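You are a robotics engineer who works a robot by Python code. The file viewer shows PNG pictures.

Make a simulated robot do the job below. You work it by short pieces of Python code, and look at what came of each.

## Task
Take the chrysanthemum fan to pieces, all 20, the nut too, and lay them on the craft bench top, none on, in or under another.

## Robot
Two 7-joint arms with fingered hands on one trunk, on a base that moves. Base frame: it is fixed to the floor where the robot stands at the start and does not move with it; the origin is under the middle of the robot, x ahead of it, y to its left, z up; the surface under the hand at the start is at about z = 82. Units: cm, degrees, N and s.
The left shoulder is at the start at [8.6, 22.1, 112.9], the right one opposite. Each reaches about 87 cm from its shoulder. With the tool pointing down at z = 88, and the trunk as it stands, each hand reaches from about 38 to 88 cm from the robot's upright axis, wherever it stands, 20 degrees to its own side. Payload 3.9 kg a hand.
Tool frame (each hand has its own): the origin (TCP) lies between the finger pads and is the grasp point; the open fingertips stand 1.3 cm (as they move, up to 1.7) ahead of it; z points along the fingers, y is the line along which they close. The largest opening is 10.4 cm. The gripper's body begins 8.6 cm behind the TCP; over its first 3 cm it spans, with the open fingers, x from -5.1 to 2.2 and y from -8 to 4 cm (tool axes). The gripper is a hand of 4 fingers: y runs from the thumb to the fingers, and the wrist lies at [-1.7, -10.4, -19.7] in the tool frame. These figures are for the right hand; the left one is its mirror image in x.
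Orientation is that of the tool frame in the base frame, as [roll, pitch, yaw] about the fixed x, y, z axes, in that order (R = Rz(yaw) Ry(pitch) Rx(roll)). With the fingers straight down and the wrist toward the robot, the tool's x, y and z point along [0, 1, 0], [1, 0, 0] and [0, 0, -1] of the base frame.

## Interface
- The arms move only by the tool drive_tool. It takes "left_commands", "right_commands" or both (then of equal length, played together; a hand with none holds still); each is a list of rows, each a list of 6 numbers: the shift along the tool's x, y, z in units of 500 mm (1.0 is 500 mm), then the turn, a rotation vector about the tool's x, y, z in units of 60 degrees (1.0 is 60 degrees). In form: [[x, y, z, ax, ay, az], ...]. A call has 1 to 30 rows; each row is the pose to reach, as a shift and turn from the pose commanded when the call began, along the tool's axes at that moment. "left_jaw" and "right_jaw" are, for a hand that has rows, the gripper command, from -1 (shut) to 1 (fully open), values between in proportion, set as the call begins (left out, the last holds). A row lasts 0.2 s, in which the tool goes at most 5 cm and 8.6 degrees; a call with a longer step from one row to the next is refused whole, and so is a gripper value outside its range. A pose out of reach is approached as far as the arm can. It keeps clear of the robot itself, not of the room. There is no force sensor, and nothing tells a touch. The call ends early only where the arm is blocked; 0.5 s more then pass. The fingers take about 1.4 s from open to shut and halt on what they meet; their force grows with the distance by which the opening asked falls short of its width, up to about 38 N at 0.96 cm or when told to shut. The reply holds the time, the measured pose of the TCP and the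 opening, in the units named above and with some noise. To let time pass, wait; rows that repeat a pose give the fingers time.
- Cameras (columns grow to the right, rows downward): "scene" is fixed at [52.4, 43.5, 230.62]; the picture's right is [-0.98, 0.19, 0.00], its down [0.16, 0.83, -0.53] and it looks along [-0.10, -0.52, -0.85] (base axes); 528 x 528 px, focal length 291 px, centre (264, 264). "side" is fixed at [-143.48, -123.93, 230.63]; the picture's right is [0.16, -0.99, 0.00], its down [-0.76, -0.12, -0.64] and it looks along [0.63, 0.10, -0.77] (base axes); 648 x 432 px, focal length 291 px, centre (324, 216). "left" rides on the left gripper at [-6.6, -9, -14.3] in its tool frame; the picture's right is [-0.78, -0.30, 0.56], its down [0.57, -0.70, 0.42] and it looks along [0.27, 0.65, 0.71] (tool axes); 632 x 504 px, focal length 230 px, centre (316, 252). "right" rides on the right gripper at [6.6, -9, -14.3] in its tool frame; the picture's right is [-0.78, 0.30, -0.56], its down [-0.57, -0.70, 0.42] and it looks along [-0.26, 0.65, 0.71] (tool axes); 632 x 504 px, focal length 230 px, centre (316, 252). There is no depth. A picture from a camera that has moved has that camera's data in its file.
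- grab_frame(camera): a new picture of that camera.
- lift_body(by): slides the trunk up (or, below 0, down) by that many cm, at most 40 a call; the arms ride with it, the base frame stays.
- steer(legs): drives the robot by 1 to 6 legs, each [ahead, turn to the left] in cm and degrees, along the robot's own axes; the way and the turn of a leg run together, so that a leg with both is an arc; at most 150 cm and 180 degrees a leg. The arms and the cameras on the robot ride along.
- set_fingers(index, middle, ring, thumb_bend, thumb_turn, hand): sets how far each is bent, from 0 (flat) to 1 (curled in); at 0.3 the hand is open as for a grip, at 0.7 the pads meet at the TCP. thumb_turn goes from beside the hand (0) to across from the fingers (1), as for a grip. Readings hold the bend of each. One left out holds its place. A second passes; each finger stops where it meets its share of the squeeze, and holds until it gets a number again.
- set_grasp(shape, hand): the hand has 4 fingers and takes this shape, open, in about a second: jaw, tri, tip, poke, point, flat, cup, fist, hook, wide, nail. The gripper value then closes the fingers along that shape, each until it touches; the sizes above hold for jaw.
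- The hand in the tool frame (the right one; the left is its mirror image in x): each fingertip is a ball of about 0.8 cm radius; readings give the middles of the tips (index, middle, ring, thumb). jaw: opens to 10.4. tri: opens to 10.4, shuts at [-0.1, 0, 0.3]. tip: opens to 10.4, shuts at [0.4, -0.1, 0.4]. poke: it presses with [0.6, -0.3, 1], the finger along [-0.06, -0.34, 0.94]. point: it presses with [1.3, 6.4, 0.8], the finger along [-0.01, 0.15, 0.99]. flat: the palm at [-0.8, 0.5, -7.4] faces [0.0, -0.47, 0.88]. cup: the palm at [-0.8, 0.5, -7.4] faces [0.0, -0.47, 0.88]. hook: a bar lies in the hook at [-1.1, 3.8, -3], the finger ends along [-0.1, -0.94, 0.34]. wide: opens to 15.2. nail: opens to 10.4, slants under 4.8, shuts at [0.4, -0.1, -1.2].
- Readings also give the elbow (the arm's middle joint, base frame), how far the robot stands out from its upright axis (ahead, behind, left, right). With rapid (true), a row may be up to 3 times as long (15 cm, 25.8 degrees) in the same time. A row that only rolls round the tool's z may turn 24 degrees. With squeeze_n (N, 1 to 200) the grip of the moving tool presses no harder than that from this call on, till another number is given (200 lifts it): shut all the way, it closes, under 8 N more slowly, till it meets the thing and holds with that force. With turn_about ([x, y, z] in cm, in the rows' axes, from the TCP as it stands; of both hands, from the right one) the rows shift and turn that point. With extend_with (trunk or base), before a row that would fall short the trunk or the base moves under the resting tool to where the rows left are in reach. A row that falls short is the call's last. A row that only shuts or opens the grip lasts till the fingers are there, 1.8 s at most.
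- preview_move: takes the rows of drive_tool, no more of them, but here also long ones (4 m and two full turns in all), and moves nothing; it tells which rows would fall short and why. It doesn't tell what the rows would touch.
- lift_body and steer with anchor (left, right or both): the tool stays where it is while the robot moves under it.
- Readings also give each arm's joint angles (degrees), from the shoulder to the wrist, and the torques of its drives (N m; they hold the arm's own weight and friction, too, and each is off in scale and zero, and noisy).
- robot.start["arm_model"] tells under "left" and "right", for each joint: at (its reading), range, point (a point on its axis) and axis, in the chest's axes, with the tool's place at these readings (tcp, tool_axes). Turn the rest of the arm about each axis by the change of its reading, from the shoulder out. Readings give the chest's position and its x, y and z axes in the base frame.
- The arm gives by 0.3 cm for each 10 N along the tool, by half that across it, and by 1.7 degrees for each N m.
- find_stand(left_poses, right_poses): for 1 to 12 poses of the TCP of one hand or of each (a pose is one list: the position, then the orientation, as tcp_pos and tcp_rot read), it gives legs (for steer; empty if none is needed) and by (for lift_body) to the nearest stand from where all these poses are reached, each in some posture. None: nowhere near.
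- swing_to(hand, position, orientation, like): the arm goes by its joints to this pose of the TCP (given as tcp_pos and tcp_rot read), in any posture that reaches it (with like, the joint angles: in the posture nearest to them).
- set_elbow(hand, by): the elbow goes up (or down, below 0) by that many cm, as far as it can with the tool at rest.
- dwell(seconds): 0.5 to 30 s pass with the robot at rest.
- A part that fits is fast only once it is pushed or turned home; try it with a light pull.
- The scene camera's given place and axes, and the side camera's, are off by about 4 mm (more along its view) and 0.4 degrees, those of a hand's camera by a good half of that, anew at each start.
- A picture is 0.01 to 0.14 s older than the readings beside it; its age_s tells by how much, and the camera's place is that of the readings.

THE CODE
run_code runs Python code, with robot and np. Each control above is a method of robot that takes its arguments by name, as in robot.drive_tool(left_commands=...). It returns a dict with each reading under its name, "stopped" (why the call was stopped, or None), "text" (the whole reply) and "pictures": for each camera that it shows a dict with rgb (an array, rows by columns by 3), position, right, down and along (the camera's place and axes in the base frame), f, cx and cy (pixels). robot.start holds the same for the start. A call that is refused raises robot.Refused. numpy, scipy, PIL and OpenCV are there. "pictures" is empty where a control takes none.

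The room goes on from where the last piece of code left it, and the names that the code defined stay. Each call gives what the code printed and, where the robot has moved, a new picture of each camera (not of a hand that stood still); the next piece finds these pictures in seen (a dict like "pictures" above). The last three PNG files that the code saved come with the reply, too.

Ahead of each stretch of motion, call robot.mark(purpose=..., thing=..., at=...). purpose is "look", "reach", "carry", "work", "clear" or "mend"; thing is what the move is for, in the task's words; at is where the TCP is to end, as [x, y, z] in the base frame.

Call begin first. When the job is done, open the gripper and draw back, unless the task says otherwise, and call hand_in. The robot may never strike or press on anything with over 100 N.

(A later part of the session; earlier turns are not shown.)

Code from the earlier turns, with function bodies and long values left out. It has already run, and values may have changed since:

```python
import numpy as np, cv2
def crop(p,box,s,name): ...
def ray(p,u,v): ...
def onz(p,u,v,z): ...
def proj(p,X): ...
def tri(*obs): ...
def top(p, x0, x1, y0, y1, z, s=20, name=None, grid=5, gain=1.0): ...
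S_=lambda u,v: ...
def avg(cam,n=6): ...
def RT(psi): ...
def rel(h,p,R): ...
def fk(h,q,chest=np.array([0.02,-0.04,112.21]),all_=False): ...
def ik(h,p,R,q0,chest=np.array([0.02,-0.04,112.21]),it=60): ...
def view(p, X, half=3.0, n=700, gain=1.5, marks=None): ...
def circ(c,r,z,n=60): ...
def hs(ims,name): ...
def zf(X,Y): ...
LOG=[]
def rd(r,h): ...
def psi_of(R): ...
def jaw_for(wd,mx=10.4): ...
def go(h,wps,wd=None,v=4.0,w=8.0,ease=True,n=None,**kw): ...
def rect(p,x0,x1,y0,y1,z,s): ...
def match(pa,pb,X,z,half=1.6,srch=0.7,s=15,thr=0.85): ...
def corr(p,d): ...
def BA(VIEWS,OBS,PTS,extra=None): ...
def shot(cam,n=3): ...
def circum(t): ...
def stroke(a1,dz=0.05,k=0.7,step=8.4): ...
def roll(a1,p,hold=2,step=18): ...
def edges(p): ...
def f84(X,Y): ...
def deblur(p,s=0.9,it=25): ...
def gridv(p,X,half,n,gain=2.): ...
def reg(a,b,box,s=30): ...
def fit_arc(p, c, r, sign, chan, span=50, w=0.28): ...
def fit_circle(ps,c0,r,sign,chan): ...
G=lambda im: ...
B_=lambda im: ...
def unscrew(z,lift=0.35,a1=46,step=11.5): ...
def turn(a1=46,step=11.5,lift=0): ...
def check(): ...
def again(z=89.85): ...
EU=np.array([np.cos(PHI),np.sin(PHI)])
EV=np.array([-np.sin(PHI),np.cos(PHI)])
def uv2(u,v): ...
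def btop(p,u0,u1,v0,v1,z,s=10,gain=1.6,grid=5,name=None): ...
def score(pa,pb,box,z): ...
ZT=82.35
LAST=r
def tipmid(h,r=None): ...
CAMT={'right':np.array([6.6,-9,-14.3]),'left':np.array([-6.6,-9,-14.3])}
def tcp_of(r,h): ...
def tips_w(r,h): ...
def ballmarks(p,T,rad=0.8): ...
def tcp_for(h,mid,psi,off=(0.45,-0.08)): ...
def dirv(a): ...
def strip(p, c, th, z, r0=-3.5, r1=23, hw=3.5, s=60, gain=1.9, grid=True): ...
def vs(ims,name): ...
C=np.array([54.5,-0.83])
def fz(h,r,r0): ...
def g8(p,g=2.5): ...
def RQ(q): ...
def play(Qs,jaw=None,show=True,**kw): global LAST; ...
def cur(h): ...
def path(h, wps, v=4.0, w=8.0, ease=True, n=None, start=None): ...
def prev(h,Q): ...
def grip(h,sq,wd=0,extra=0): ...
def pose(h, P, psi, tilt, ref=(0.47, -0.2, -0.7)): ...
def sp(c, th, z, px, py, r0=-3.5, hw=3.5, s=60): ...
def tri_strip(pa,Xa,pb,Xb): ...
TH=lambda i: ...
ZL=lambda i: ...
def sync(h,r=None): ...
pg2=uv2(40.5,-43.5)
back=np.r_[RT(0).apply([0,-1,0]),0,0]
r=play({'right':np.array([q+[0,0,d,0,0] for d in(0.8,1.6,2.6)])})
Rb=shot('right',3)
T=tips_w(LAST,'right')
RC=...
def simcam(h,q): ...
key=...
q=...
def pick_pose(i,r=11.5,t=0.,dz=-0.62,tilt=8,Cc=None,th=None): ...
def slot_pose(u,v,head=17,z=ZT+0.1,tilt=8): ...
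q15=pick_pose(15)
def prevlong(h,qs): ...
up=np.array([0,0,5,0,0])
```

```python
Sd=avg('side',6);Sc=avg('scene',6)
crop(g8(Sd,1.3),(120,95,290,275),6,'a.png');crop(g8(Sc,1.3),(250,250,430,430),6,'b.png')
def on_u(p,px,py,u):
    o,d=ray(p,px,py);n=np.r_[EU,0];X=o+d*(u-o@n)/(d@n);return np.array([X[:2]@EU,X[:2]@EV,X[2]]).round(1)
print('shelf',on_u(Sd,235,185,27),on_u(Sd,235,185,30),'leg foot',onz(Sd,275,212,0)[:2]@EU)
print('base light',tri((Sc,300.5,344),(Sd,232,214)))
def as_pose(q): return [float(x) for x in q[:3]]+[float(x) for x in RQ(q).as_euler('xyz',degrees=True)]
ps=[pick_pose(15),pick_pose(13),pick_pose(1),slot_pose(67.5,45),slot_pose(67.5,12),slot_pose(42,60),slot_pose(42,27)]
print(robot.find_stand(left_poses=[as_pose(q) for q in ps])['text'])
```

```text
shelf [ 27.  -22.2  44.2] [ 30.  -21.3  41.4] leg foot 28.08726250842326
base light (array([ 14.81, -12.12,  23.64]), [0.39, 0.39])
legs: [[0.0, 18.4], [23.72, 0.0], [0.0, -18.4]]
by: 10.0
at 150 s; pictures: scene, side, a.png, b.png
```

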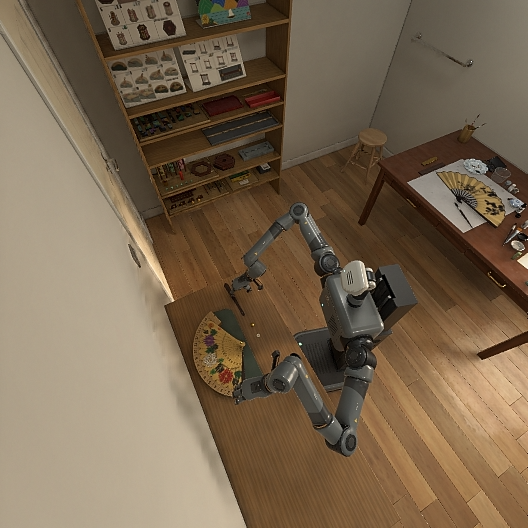

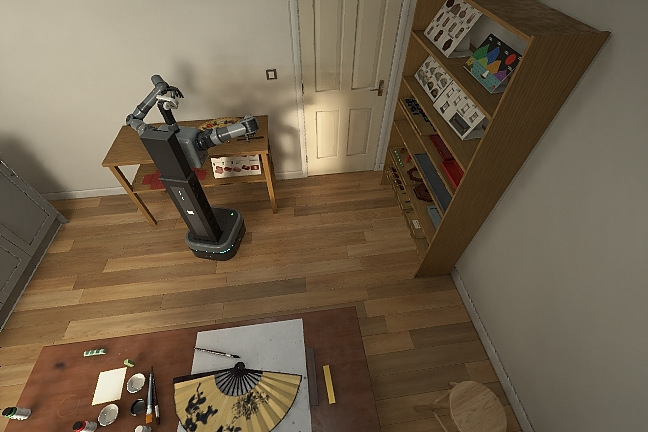

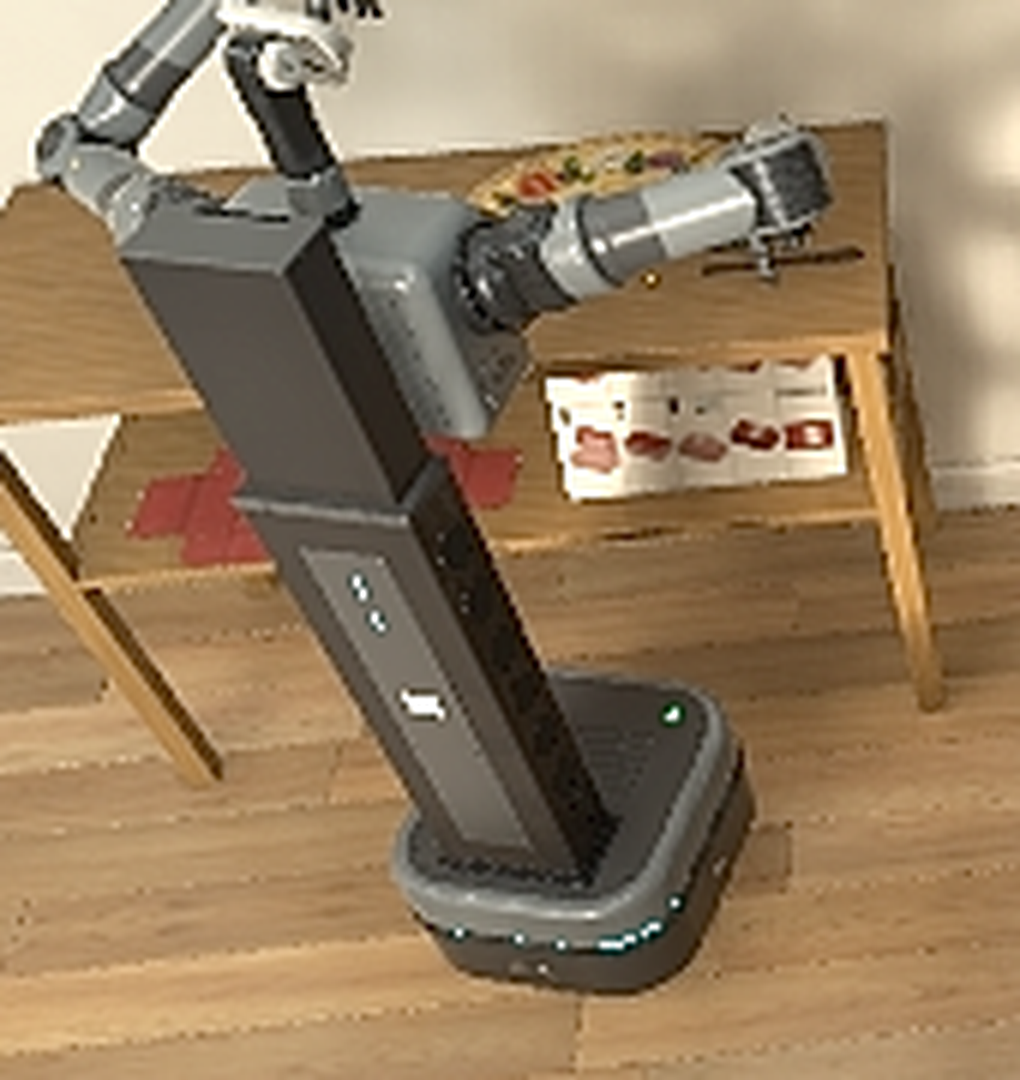

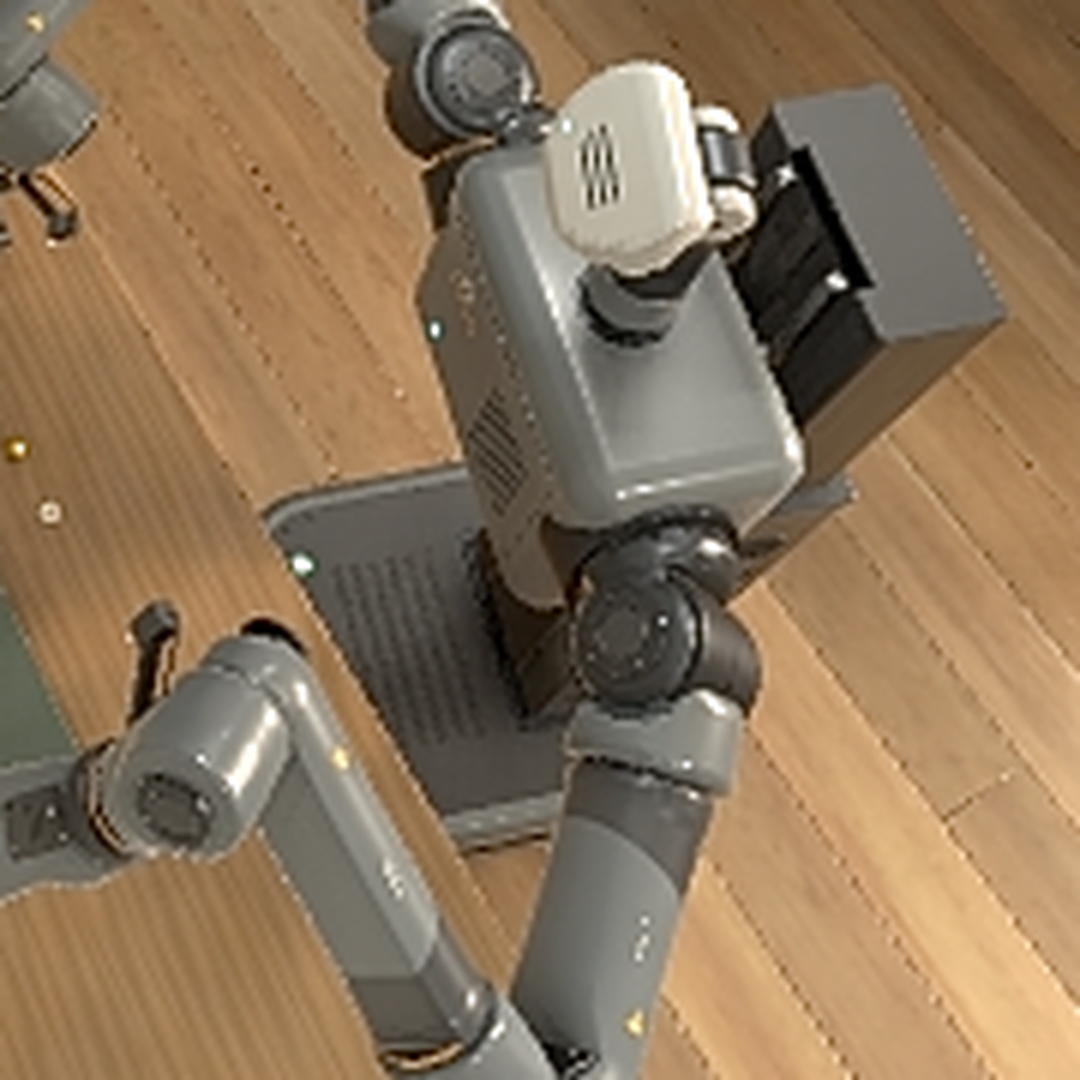

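```python
sh=np.array([-5,0,0,0,0])
for i in(15,14,8,1):
    q=pick_pose(i)+sh;print(i,prevlong('left',[(53,8,100,-60,4),q+up,q])[:120])
q=pick_pose(10)+sh
for u,v in[(67,56),(67,50.5),(67,45),(67,12),(42.5,65),(42.5,60),(42.5,38),(42.5,32.5),(42.5,27),(42.5,21.5)]:
    s=slot_pose(u,v)+sh;print(u,v,prevlong('left',[(53,8,100,-60,4),q+up,s+up,s])[:120])
```

```text
15 every row is in reach
14 every row is in reach
8 every row is in reach
1 every row is in reach
67 56 left hand would fall short: row 3, 4 (row 3: the arm is stretched; short by 3.9 cm and 1.0 degrees; no clear posture rea
67 50.5 every row is in reach
67 45 every row is in reach
67 12 every row is in reach
42.5 65 every row is in reach
42.5 60 every row is in reach
42.5 38 every row is in reach
42.5 32.5 every row is in reach
42.5 27 every row is in reach
42.5 21.5 left hand would fall short: row 3, 4 (row 3: joint 1, 4 at its end (1 is at the shoulder); short by 8.2 cm and 3.0 degre
at 150 s; pictures: scene, side
```

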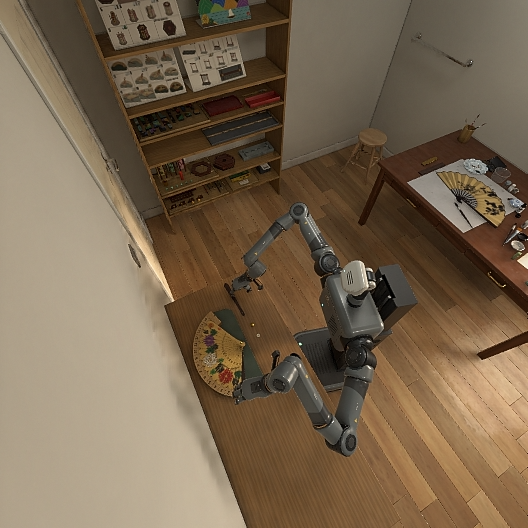

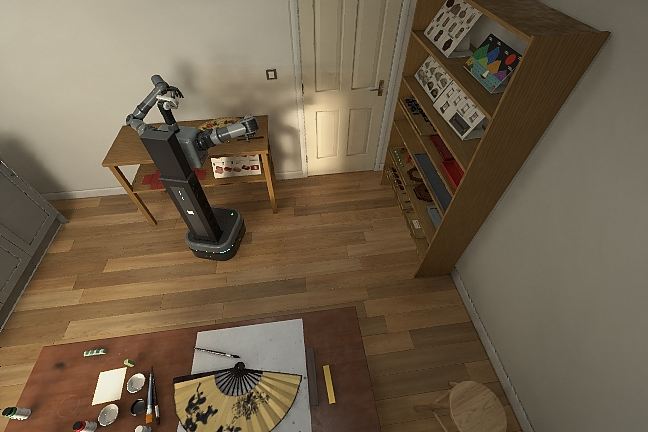

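```python
robot.mark(purpose='clear',thing='top guard',at=[43,-25,100])
Q=path('right',[(49,-29,92,4,0),(43,-25,100,22,0)])
t=prev('right',Q);print(t)
assert 'short' not in t
r=play({'right':Q})
q15=pick_pose(15)
robot.mark(purpose='reach',thing='leaf 15',at=[float(x) for x in q15[:3]])
r=robot.set_grasp(shape='nail',hand='left')
r=robot.steer(legs=[[5,0]]);LAST=r;LOG.append(r);print(r['text'])
sync('left');sync('right')
Ro=shot('right',6);Lo=shot('left',6)
hs([top(Lo,46,82,-24,26,zf,18,gain=1.6),top(Ro,46,82,-24,26,zf,18,gain=1.4)],'a.png')
```

```text
every row is in reach
right fingertips at the last pose, as now bent (base frame): [[46.3, -22.5, 100.0], [43.1, -26.2, 104.6], [43.5, -28.1, 105.4], [39.2, -26.6, 100.1]]
right t 152.0 stop None pos [42.99, -25.17, 99.86] rot [-179.9, -0.1, 112.0] w 6.6 cmd [ 43. -25. 100.] 22.0
   tips [[1.13, 3.92, -0.02], [-1.15, -0.39, -4.57], [-2.99, -0.71, -5.43], [-0.03, -4.11, -0.04]] q [111.2, 120.6, -107.0, 130.7, -81.0, 51.0, -171.8]
clock: 154.4
left_tcp_pos: [57.55, 24.85, 113.46]
left_tcp_rot: [180.0, -0.1, 89.9]
left_gripper_width: 9.79
left_shape: nail
left_bend: [0.32, 0.93, 0.95, 0.3, 0.98]
left_fingertips: [[-1.16, 5.83, 0.26], [1.07, -0.34, -4.62], [2.93, -0.77, -5.36], [0.0, -6.04, 0.1]]
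left_joint angles: [50.1, 69.0, -10.4, 124.7, 71.3, -105.0, 50.2]
left_joint torques: [12.73, 7.38, 6.83, -1.43, -1.24, 0.53, -0.03]
left_elbow: [29.28, 46.16, 109.55]
right_tcp_pos: [47.89, -25.09, 99.89]
right_tcp_rot: [-180.0, -0.1, 111.8]
right_gripper_width: 6.6
right_shape: nail
right_bend: [0.47, 0.93, 0.95, 0.4, 0.99]
right_fingertips: [[1.13, 3.92, -0.02], [-1.15, -0.39, -4.57], [-2.99, -0.71, -5.43], [-0.03, -4.11, -0.04]]
right_joint angles: [111.1, 120.5, -107.0, 130.6, -80.9, 51.1, -171.7]
right_joint torques: [5.66, -1.19, 7.49, -2.11, 1.22, -0.57, 0.07]
right_elbow: [10.44, -49.76, 120.67]
trunk travel left (down, up): [-57.0, 37.0]
robot x, y, heading: [5.0, -0.01, -0.0]
stands out: [59.2, 23.5, 54.2, 57.0]
chest position: [4.94, 0.0, 111.7]
chest axes: [[1.0, -0.0005, 0.0014], [0.0005, 1.0, 0.0], [-0.0014, 0.0, 1.0]]
cmd - reading [ 0.15 -0.03  0.01]
[ 5.7700e+01  2.4820e+01  1.1347e+02 -1.0000e-01 -0.0000e+00]
cmd - reading [ 0.15 -0.03  0.02]
[ 48.04 -25.12  99.91  21.8    0.  ]
at 154 s; pictures: scene, right, left, side, a.png
```

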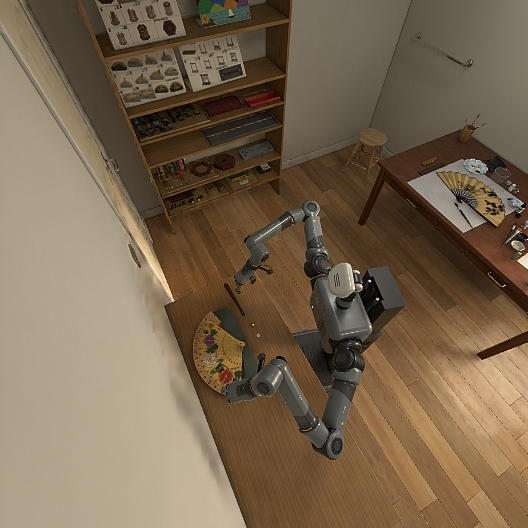

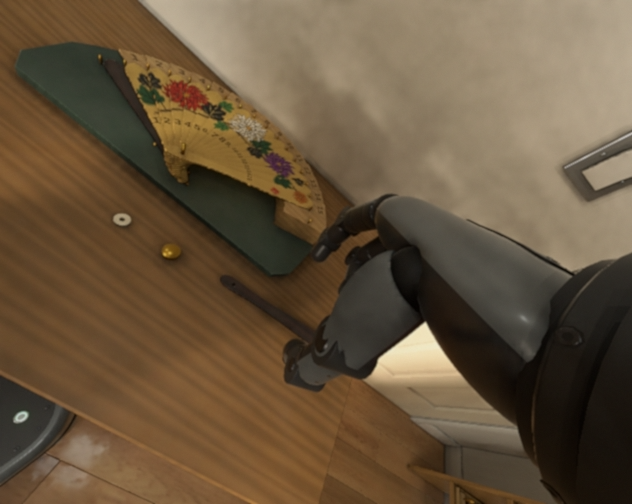

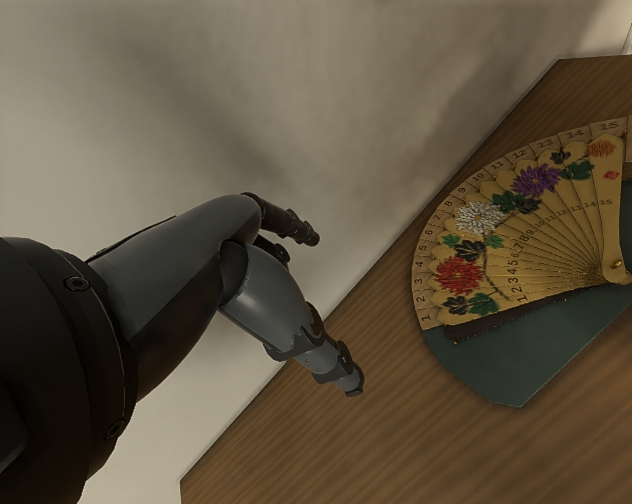

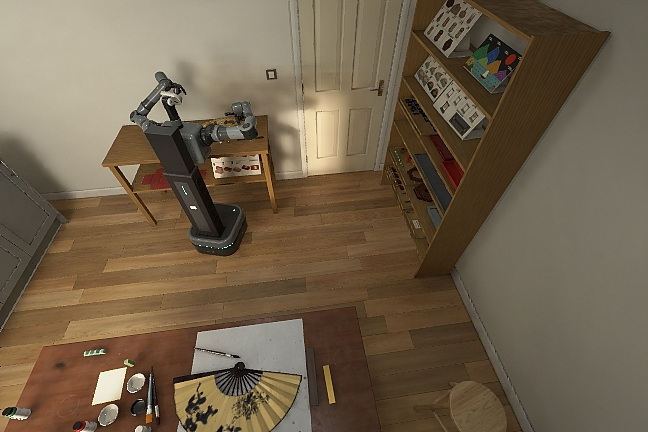

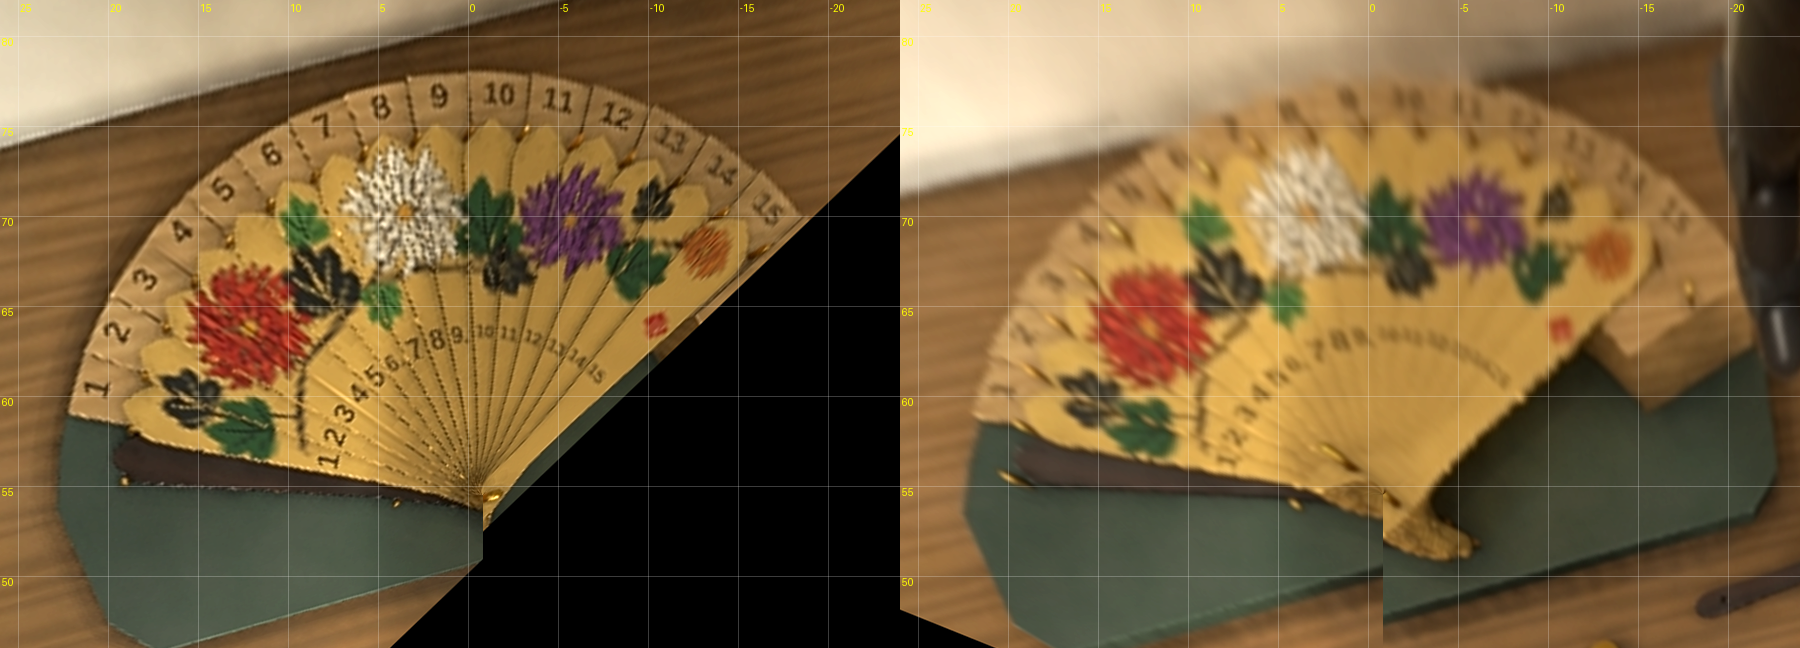

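```python
q15=pick_pose(15)
Q=path('left',[(60,8,101,-62,4),tuple(q15+[-0.3,1.5,6,8,0]),tuple(q15+[0,0,2.5,0,0])+(2.5,)])
t=prev('left',Q);print(len(Q),t);assert 'short' not in t
r=play({'left':Q},{'left':jaw_for(3.0)})
FREEL=[r]
Lh=shot('left',6);Rh=shot('right',6);T=tips_w(LAST,'left');print(T.round(2))
vs([strip(Lh,C,TH(15),ZL(15)),strip(Rh,C,TH(15),ZL(15),gain=1.5)],'a.png')
m=np.r_[C+11.5*dirv(TH(15)),88.5]
hs([view(Lh,m,4,800,gain=2.2,marks=ballmarks(Lh,T[[0,3]])),view(Rh,m,5,800,gain=2.0,marks=ballmarks(Rh,T[[0,3]]))],'b.png')
```

```text
18 every row is in reach
left fingertips at the last pose, as now bent (base frame): [[59.0, -13.3, 87.5], [63.9, -10.0, 93.2], [65.6, -10.9, 94.0], [66.4, -4.3, 89.3]]
left t 158.5 stop None pos [63.07, -9.29, 88.53] rot [-172.0, 0.2, -33.4] w 3.03 cmd [63.13 -9.18 88.57] -123.3
   tips [[-0.88, 2.26, -1.2], [1.07, -0.34, -4.64], [3.04, -0.72, -5.42], [0.02, -2.29, -1.31]] q [73.9, 12.0, -47.7, 60.6, 89.2, -91.8, -66.1]
[[ 61.01 -10.82  89.41]
 [ 63.81 -10.15  93.17]
 [ 65.6  -11.01  93.99]
 [ 64.24  -7.56  90.15]]
at 158 s; pictures: scene, left, side, a.png, b.png
```

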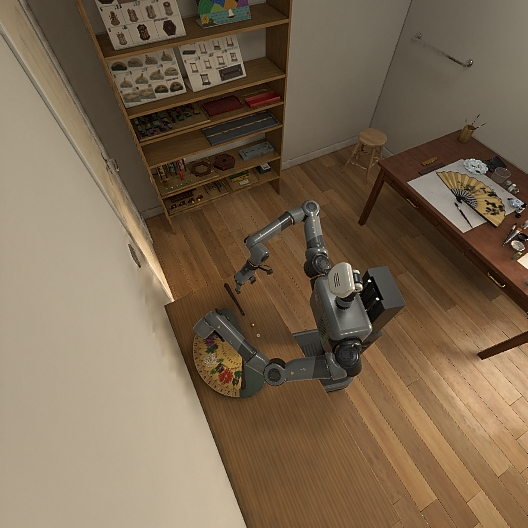

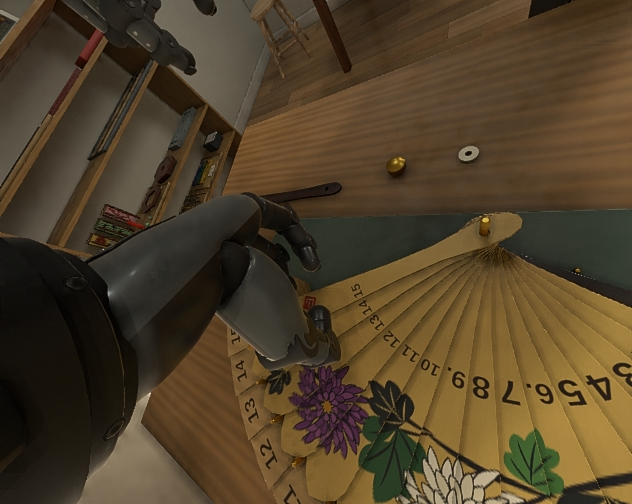

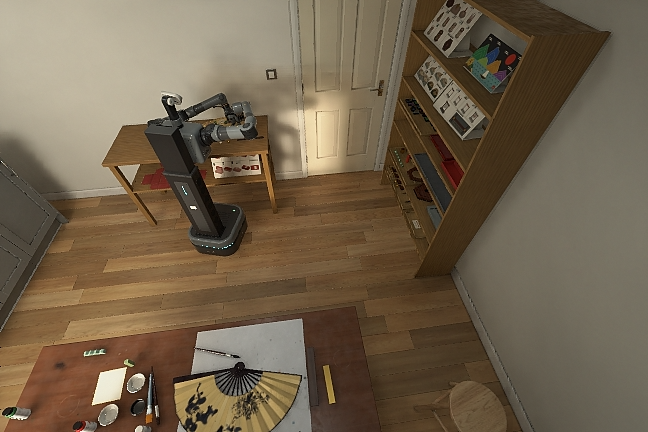

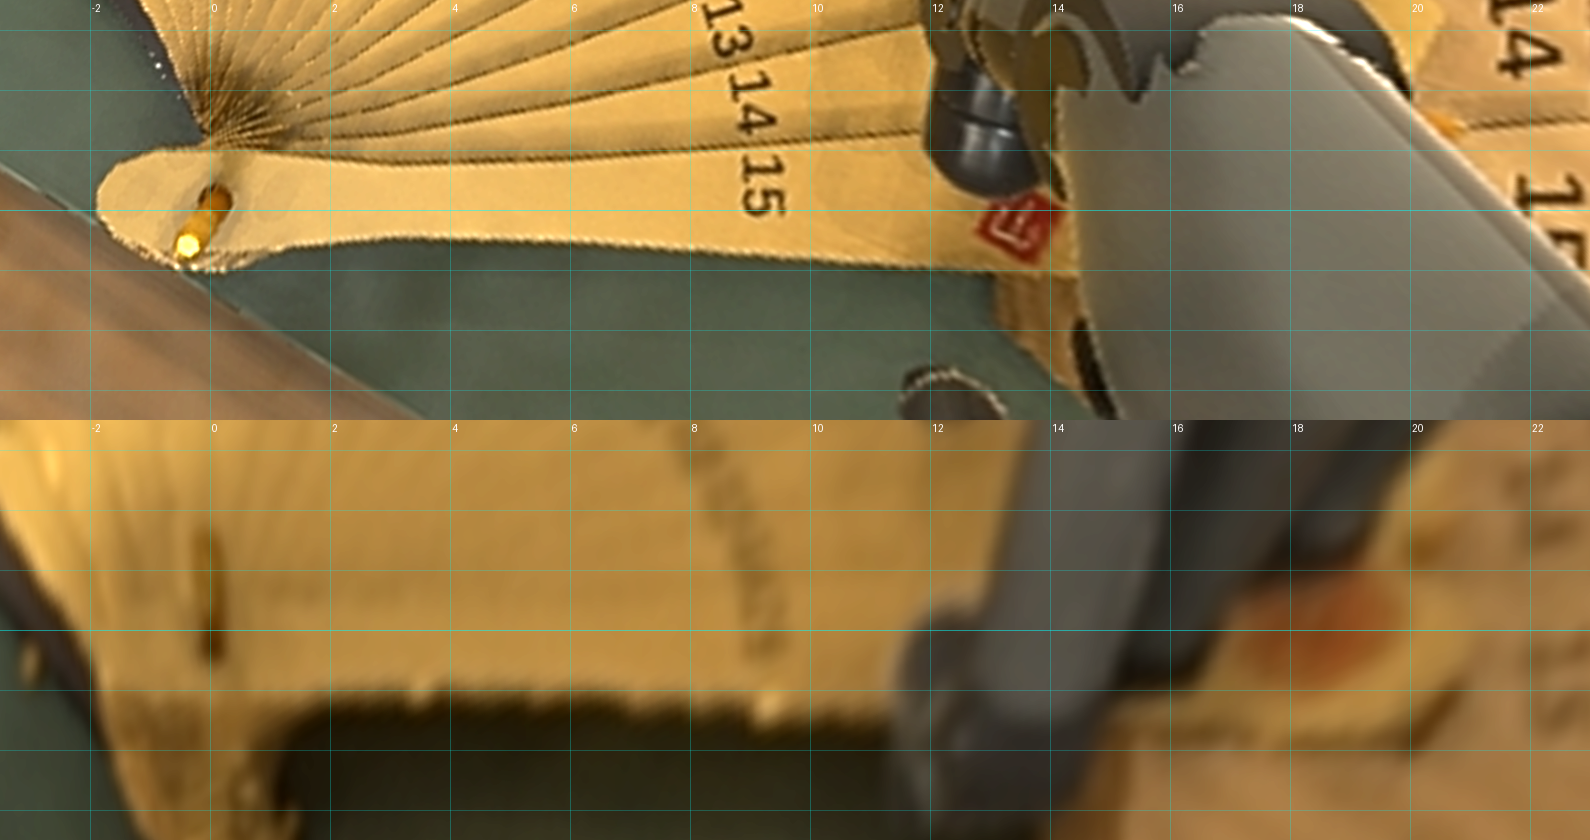

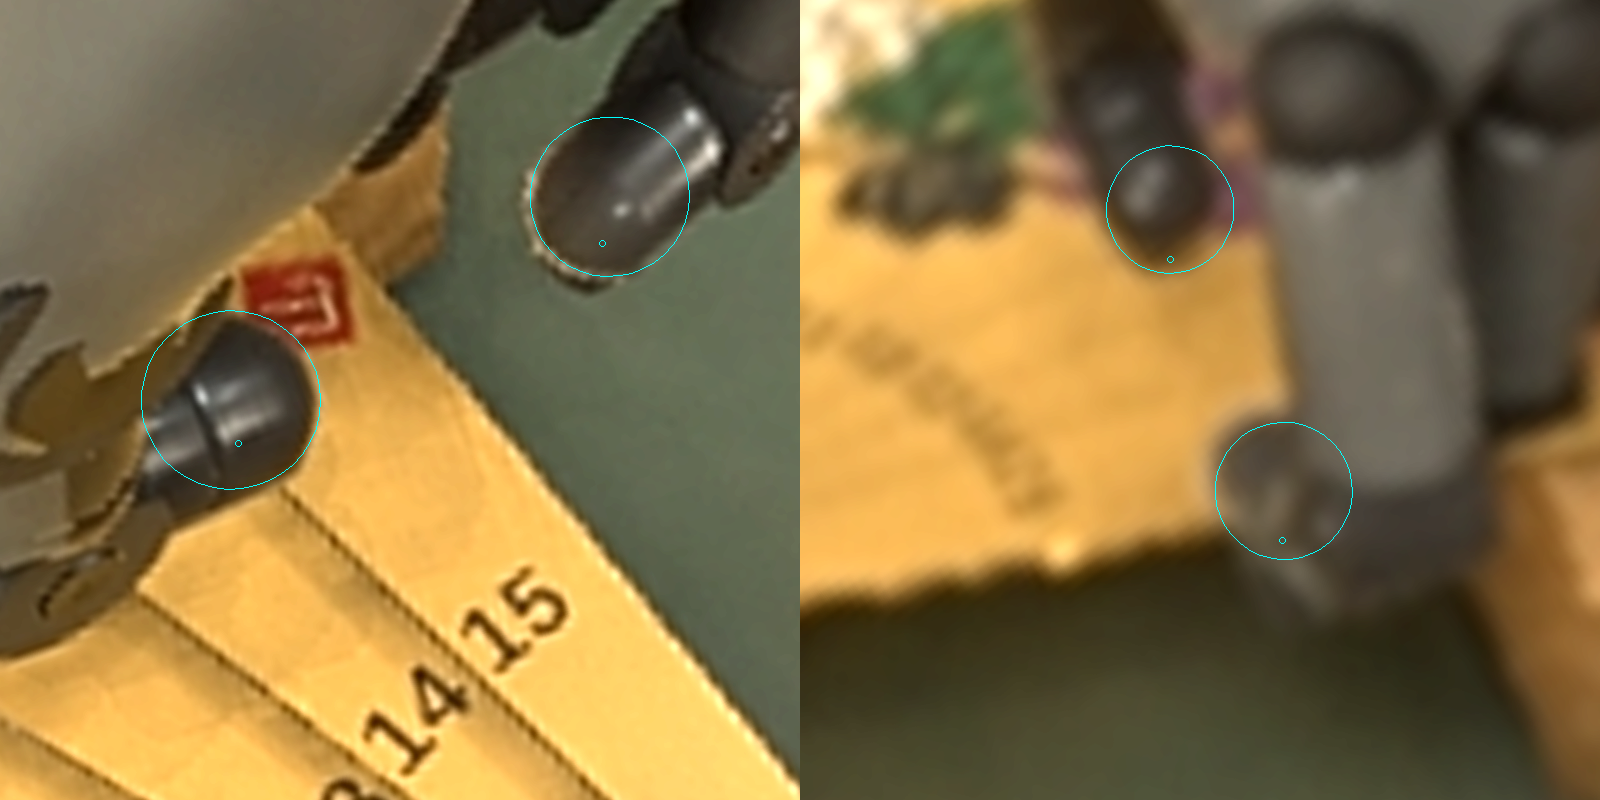

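```python
r=play({'left':np.array([q15+[0,0,d,0,0] for d in(1.4,0.5,0)])})
print(fz('left',LAST,FREEL))
Lh=shot('left',6);Rh=shot('right',6);T=tips_w(LAST,'left');print(T.round(2))
vs([strip(Lh,C,TH(15),ZL(15)-.5),strip(Rh,C,TH(15),ZL(15)-.5,gain=1.5)],'a.png')
m=np.r_[C+11.5*dirv(TH(15)),87.4]
hs([view(Lh,m,4,800,gain=2.2),view(Rh,m,5,800,gain=2.0)],'b.png')
```

```text
left t 159.5 stop None pos [63.19, -9.12, 86.19] rot [-171.9, 0.1, -33.3] w 3.08 cmd [63.13 -9.18 86.07] -123.3
   tips [[-0.88, 2.26, -1.2], [1.07, -0.34, -4.64], [3.04, -0.72, -5.42], [-0.06, -2.34, -1.46]] q [72.4, 10.9, -48.7, 59.0, 87.8, -90.0, -67.7]
(np.float64(4.6084848408842385), np.float64(0.7038903901072221), array([0.49, 0.04, 0.29, 0.17, 0.02, 0.01, 0.01]))
[[ 61.13 -10.65  87.06]
 [ 63.92  -9.98  90.83]
 [ 65.71 -10.84  91.65]
 [ 64.3   -7.32  87.97]]
at 159 s; pictures: scene, left, side, a.png, b.png
```

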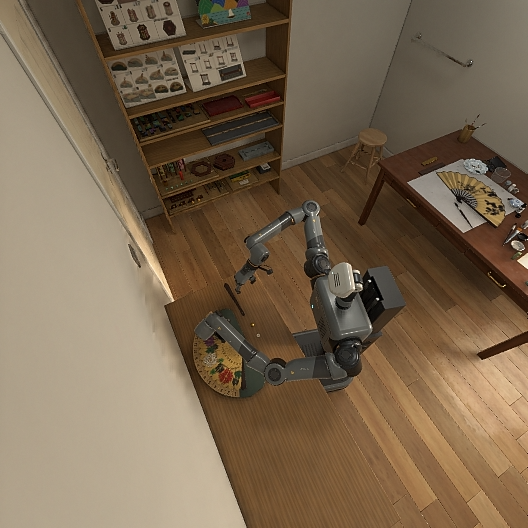

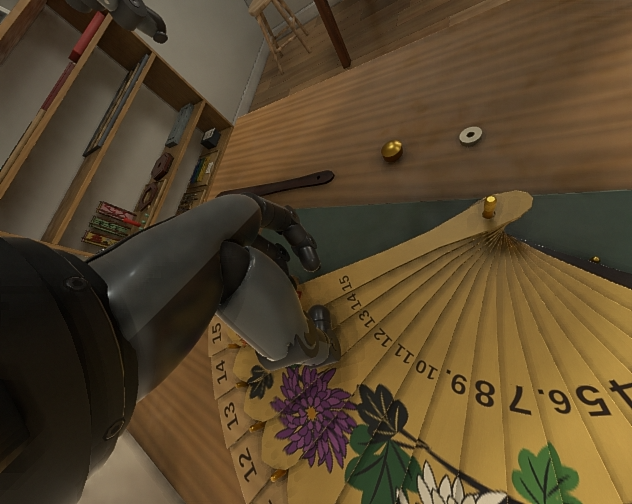

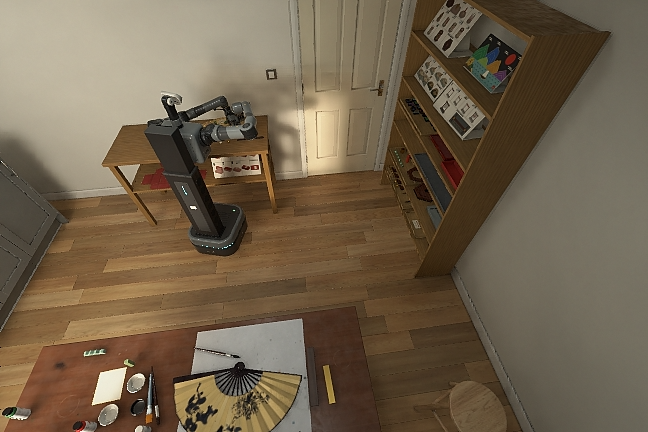

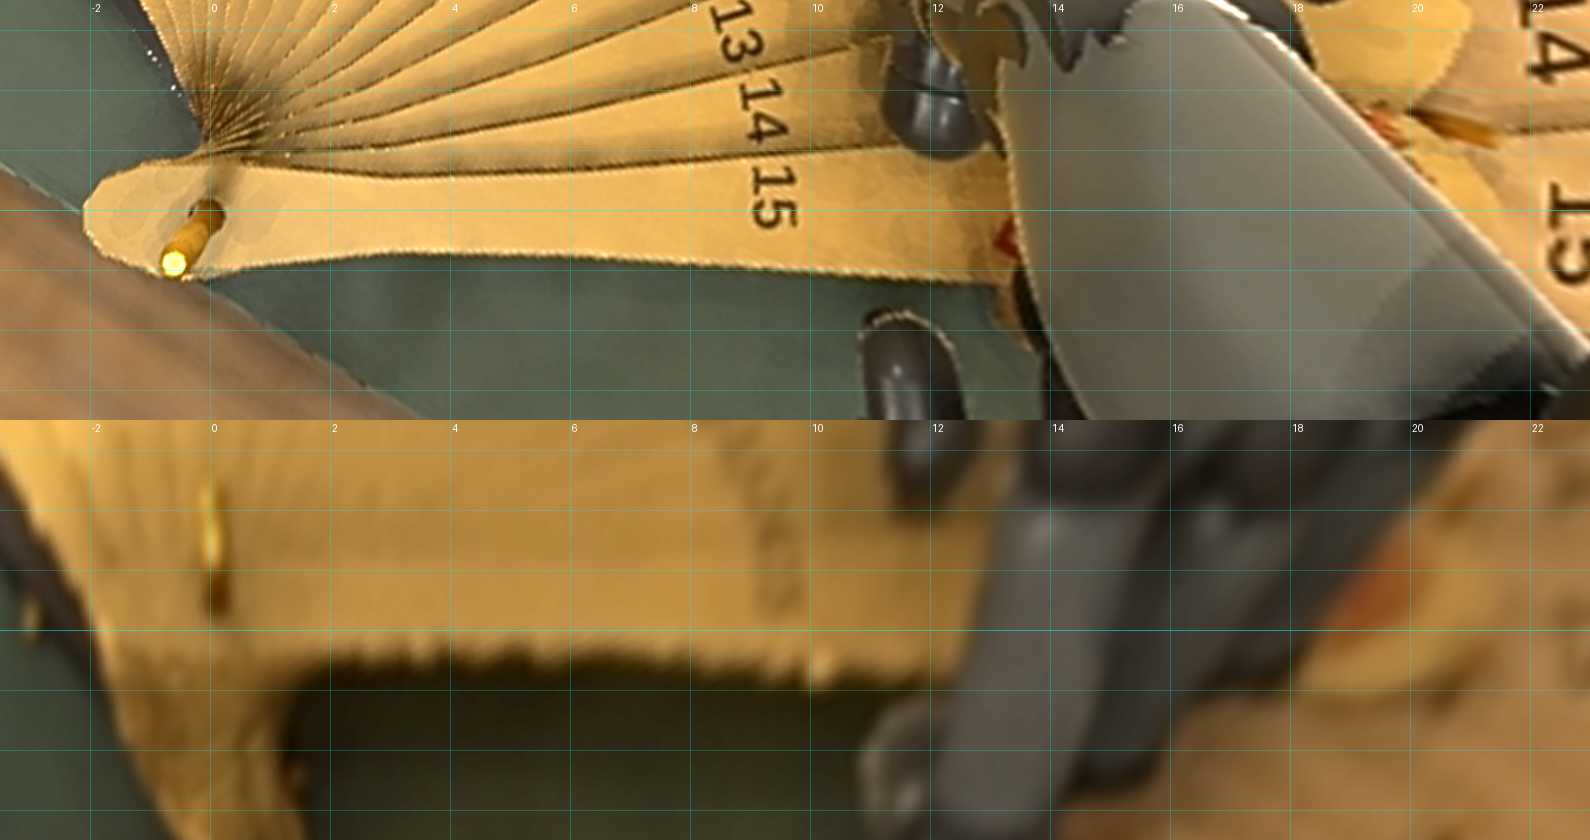

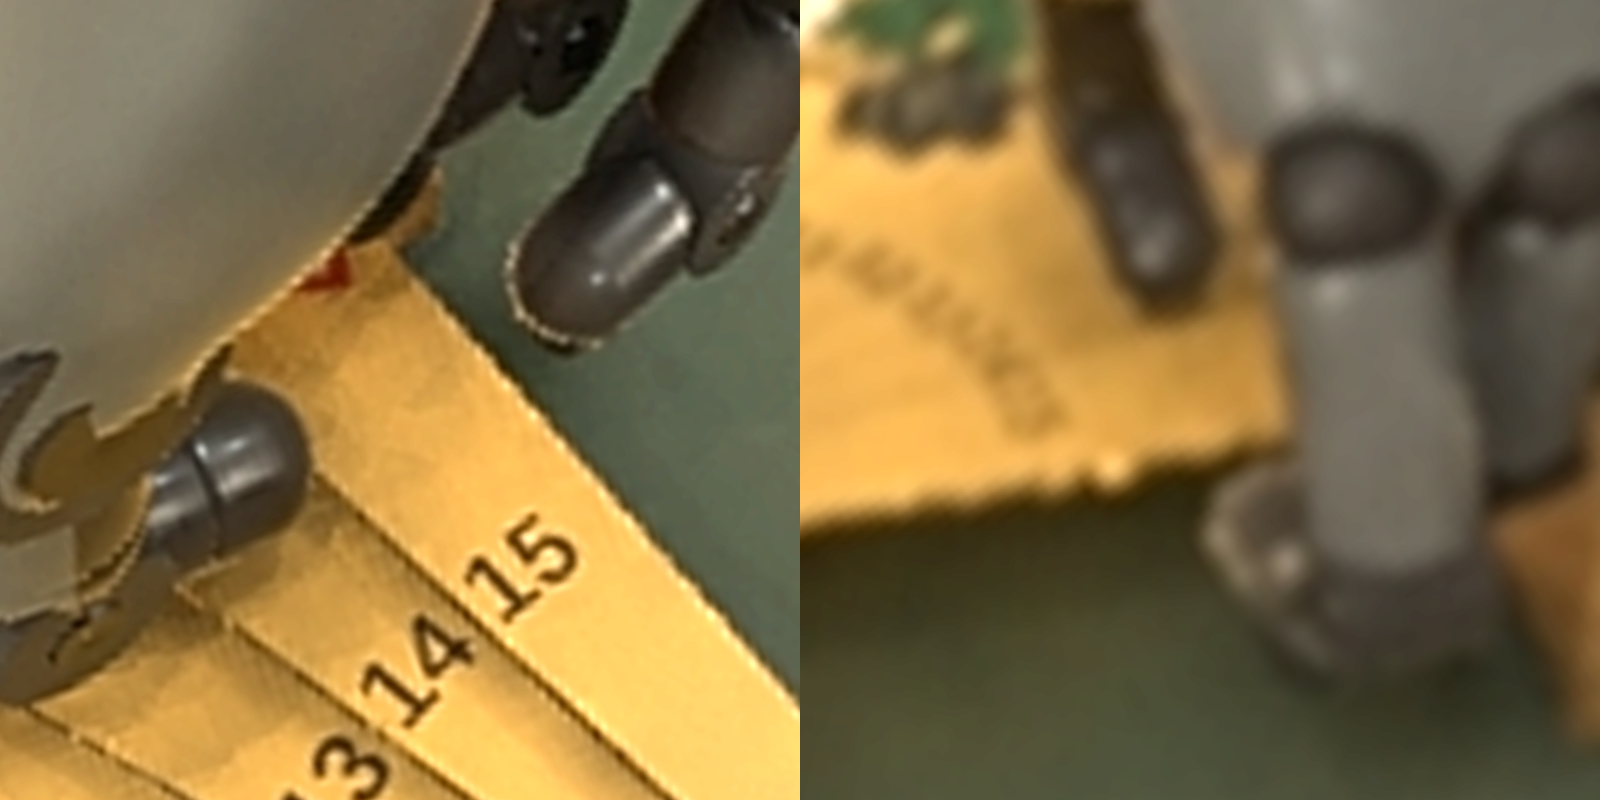

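```python
r=grip('left',3,wd=1.2)
La=shot('left',2)
q=cur('left')
r=play({'left':np.array([q+[0,0,d,0,0] for d in(0.5,1.1,1.9)])})
Lh=shot('left',4);Rh=shot('right',4)
hs([view(La,m,4,600,gain=2.2),view(Lh,m+[0,0,1.5],4,600,gain=2.2),view(Rh,m+[0,0,1.5],5,600,gain=2.0)],'a.png')
hs([view(Lh,np.r_[C+5*dirv(TH(15)),88],8,800,gain=1.8),view(Rh,np.r_[C+10*dirv(TH(15)),88],13,800,gain=1.6)],'b.png')
```

```text
left t 160.8 stop None pos [63.27, -9.14, 86.44] rot [-171.9, 0.0, -33.3] w 1.79 cmd [63.13 -9.18 86.07] -123.3
   tips [[-0.81, 1.37, -1.29], [1.06, -0.29, -4.89], [3.03, -0.71, -5.66], [-0.07, -1.92, -1.42]] q [72.5, 11.0, -48.7, 59.1, 87.8, -90.1, -67.6]
left t 161.9 stop None pos [63.11, -9.25, 88.01] rot [-172.0, 0.1, -33.3] w 1.67 cmd [63.13 -9.18 87.97] -123.3
   tips [[-0.85, 1.26, -1.23], [1.1, -0.26, -5.24], [3.0, -0.6, -5.97], [-0.01, -1.92, -1.25]] q [73.2, 11.7, -47.7, 60.7, 88.4, -91.4, -66.1]
at 162 s; pictures: scene, left, side, a.png, b.png
```

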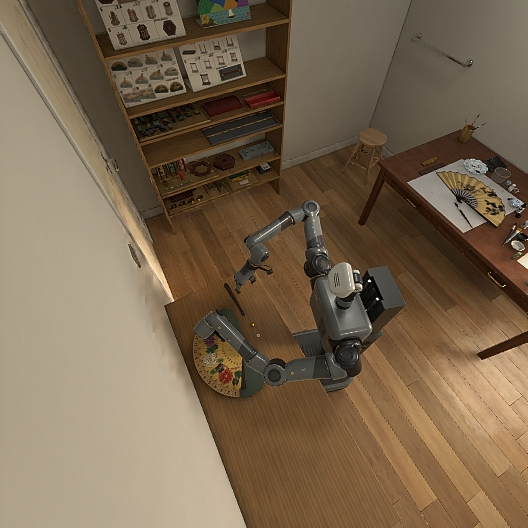

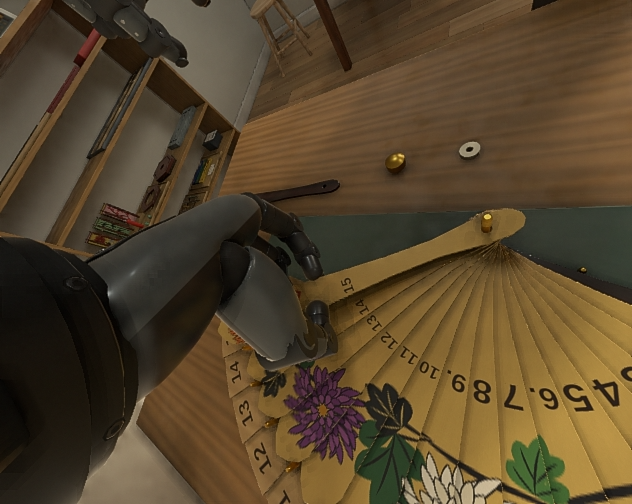

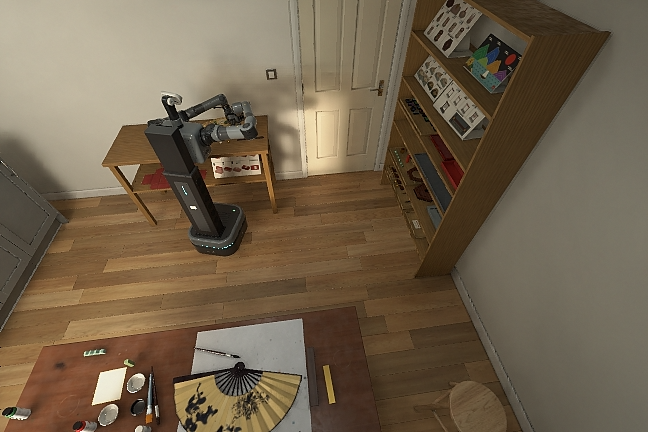

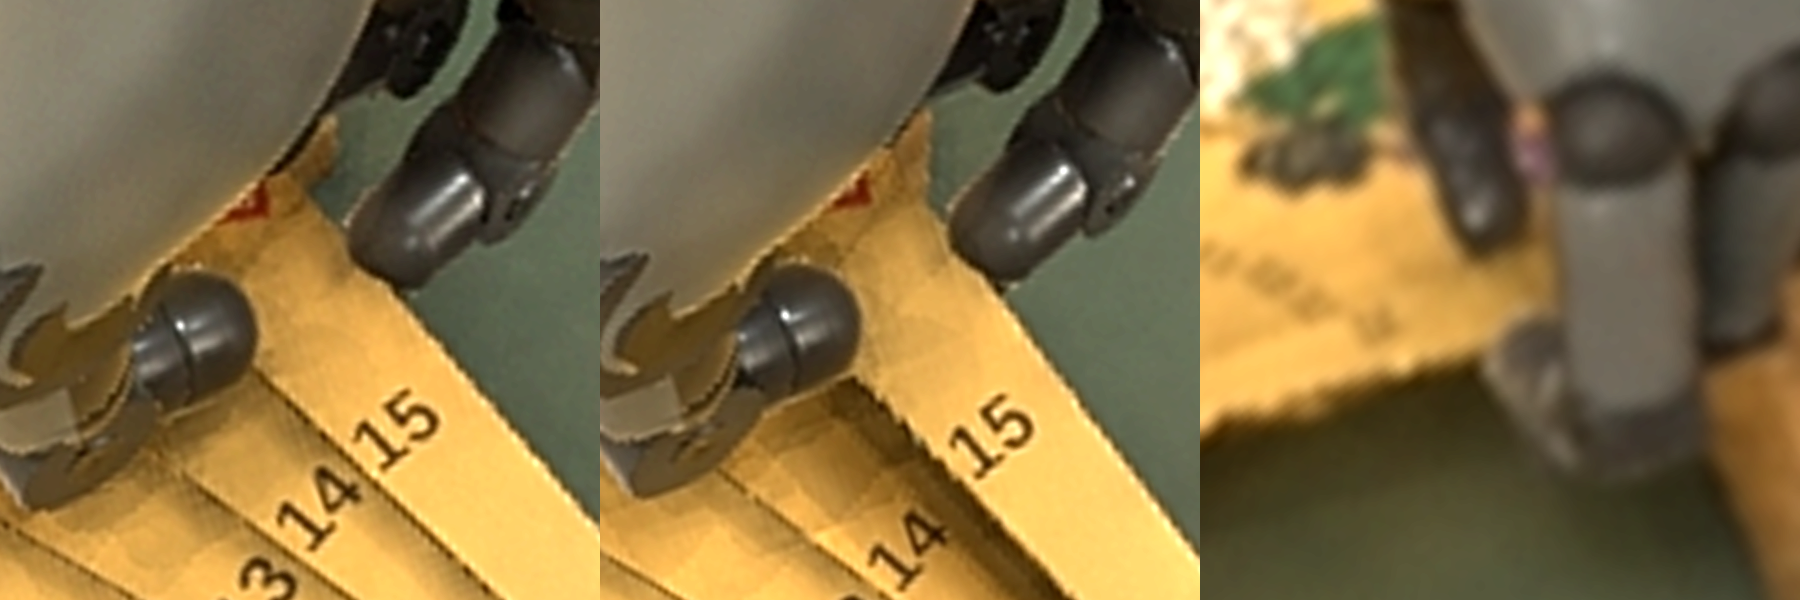

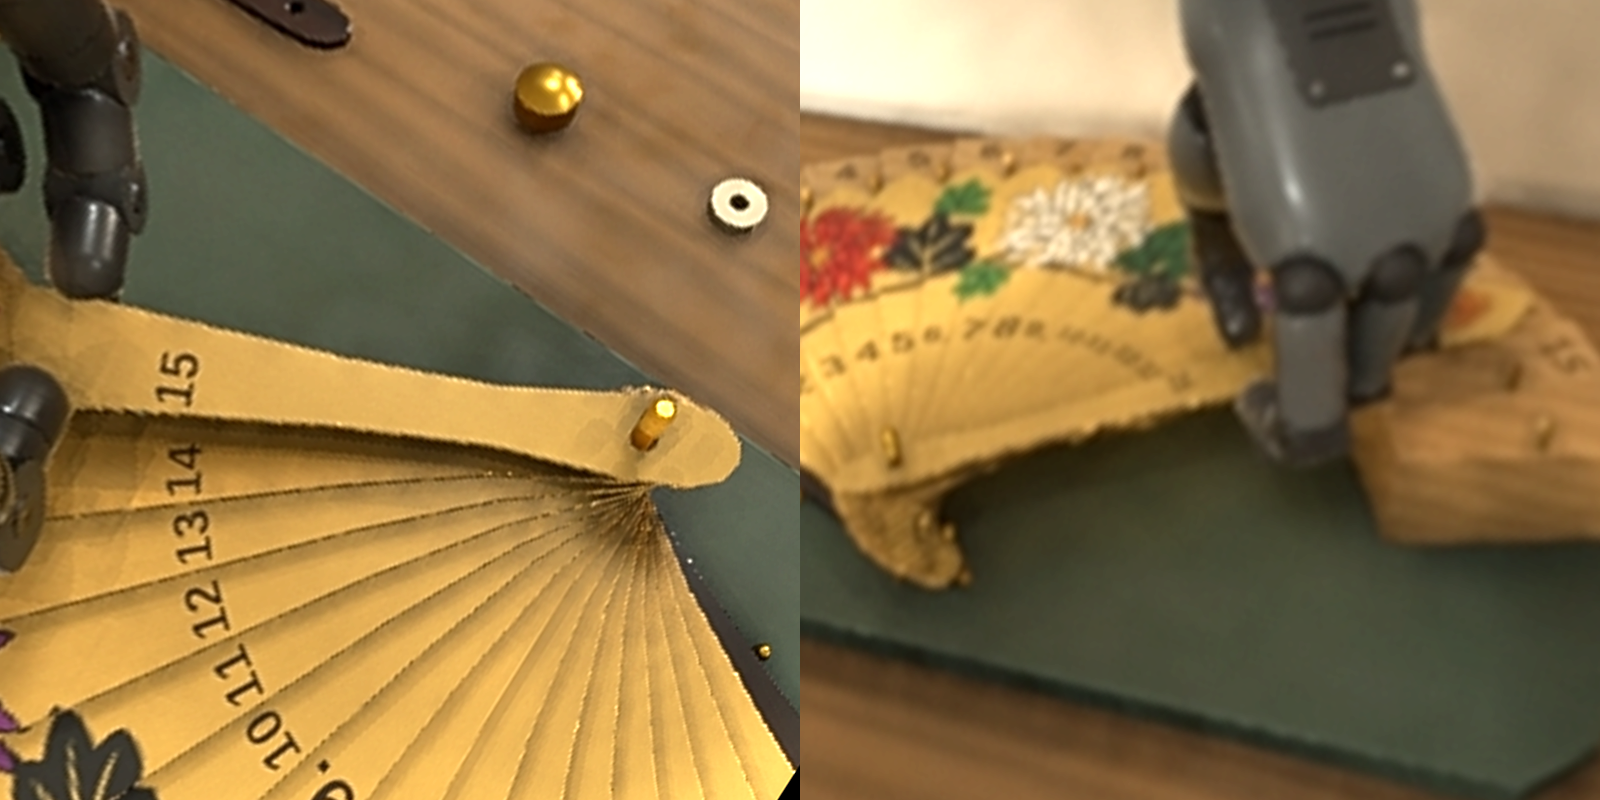

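```python
s15=slot_pose(67,50.5)
robot.mark(purpose='carry',thing='leaf 15',at=[float(x) for x in s15[:3]])
q=cur('left')
r=play({'left':np.array([q+[0,0,d,0,0] for d in(0.8,1.6,2.4,3.2)])})
Lh=shot('left',4);Rh=shot('right',4)
a=view(Lh,np.r_[C+5*dirv(TH(15)),90],9,800,gain=1.8);b=view(Rh,np.r_[C+10*dirv(TH(15)),90],13,800,gain=1.6)
hs([a,b],'b.png')
```

```text
left t 163.0 stop None pos [63.15, -9.17, 91.16] rot [-172.1, 0.1, -33.3] w 1.55 cmd [63.13 -9.18 91.17] -123.3
   tips [[-0.85, 1.26, -1.23], [1.1, -0.26, -5.24], [3.0, -0.6, -5.97], [-0.01, -1.92, -1.25]] q [75.5, 12.4, -45.8, 61.4, 89.5, -93.9, -64.4]
at 163 s; pictures: scene, left, side, b.png
```

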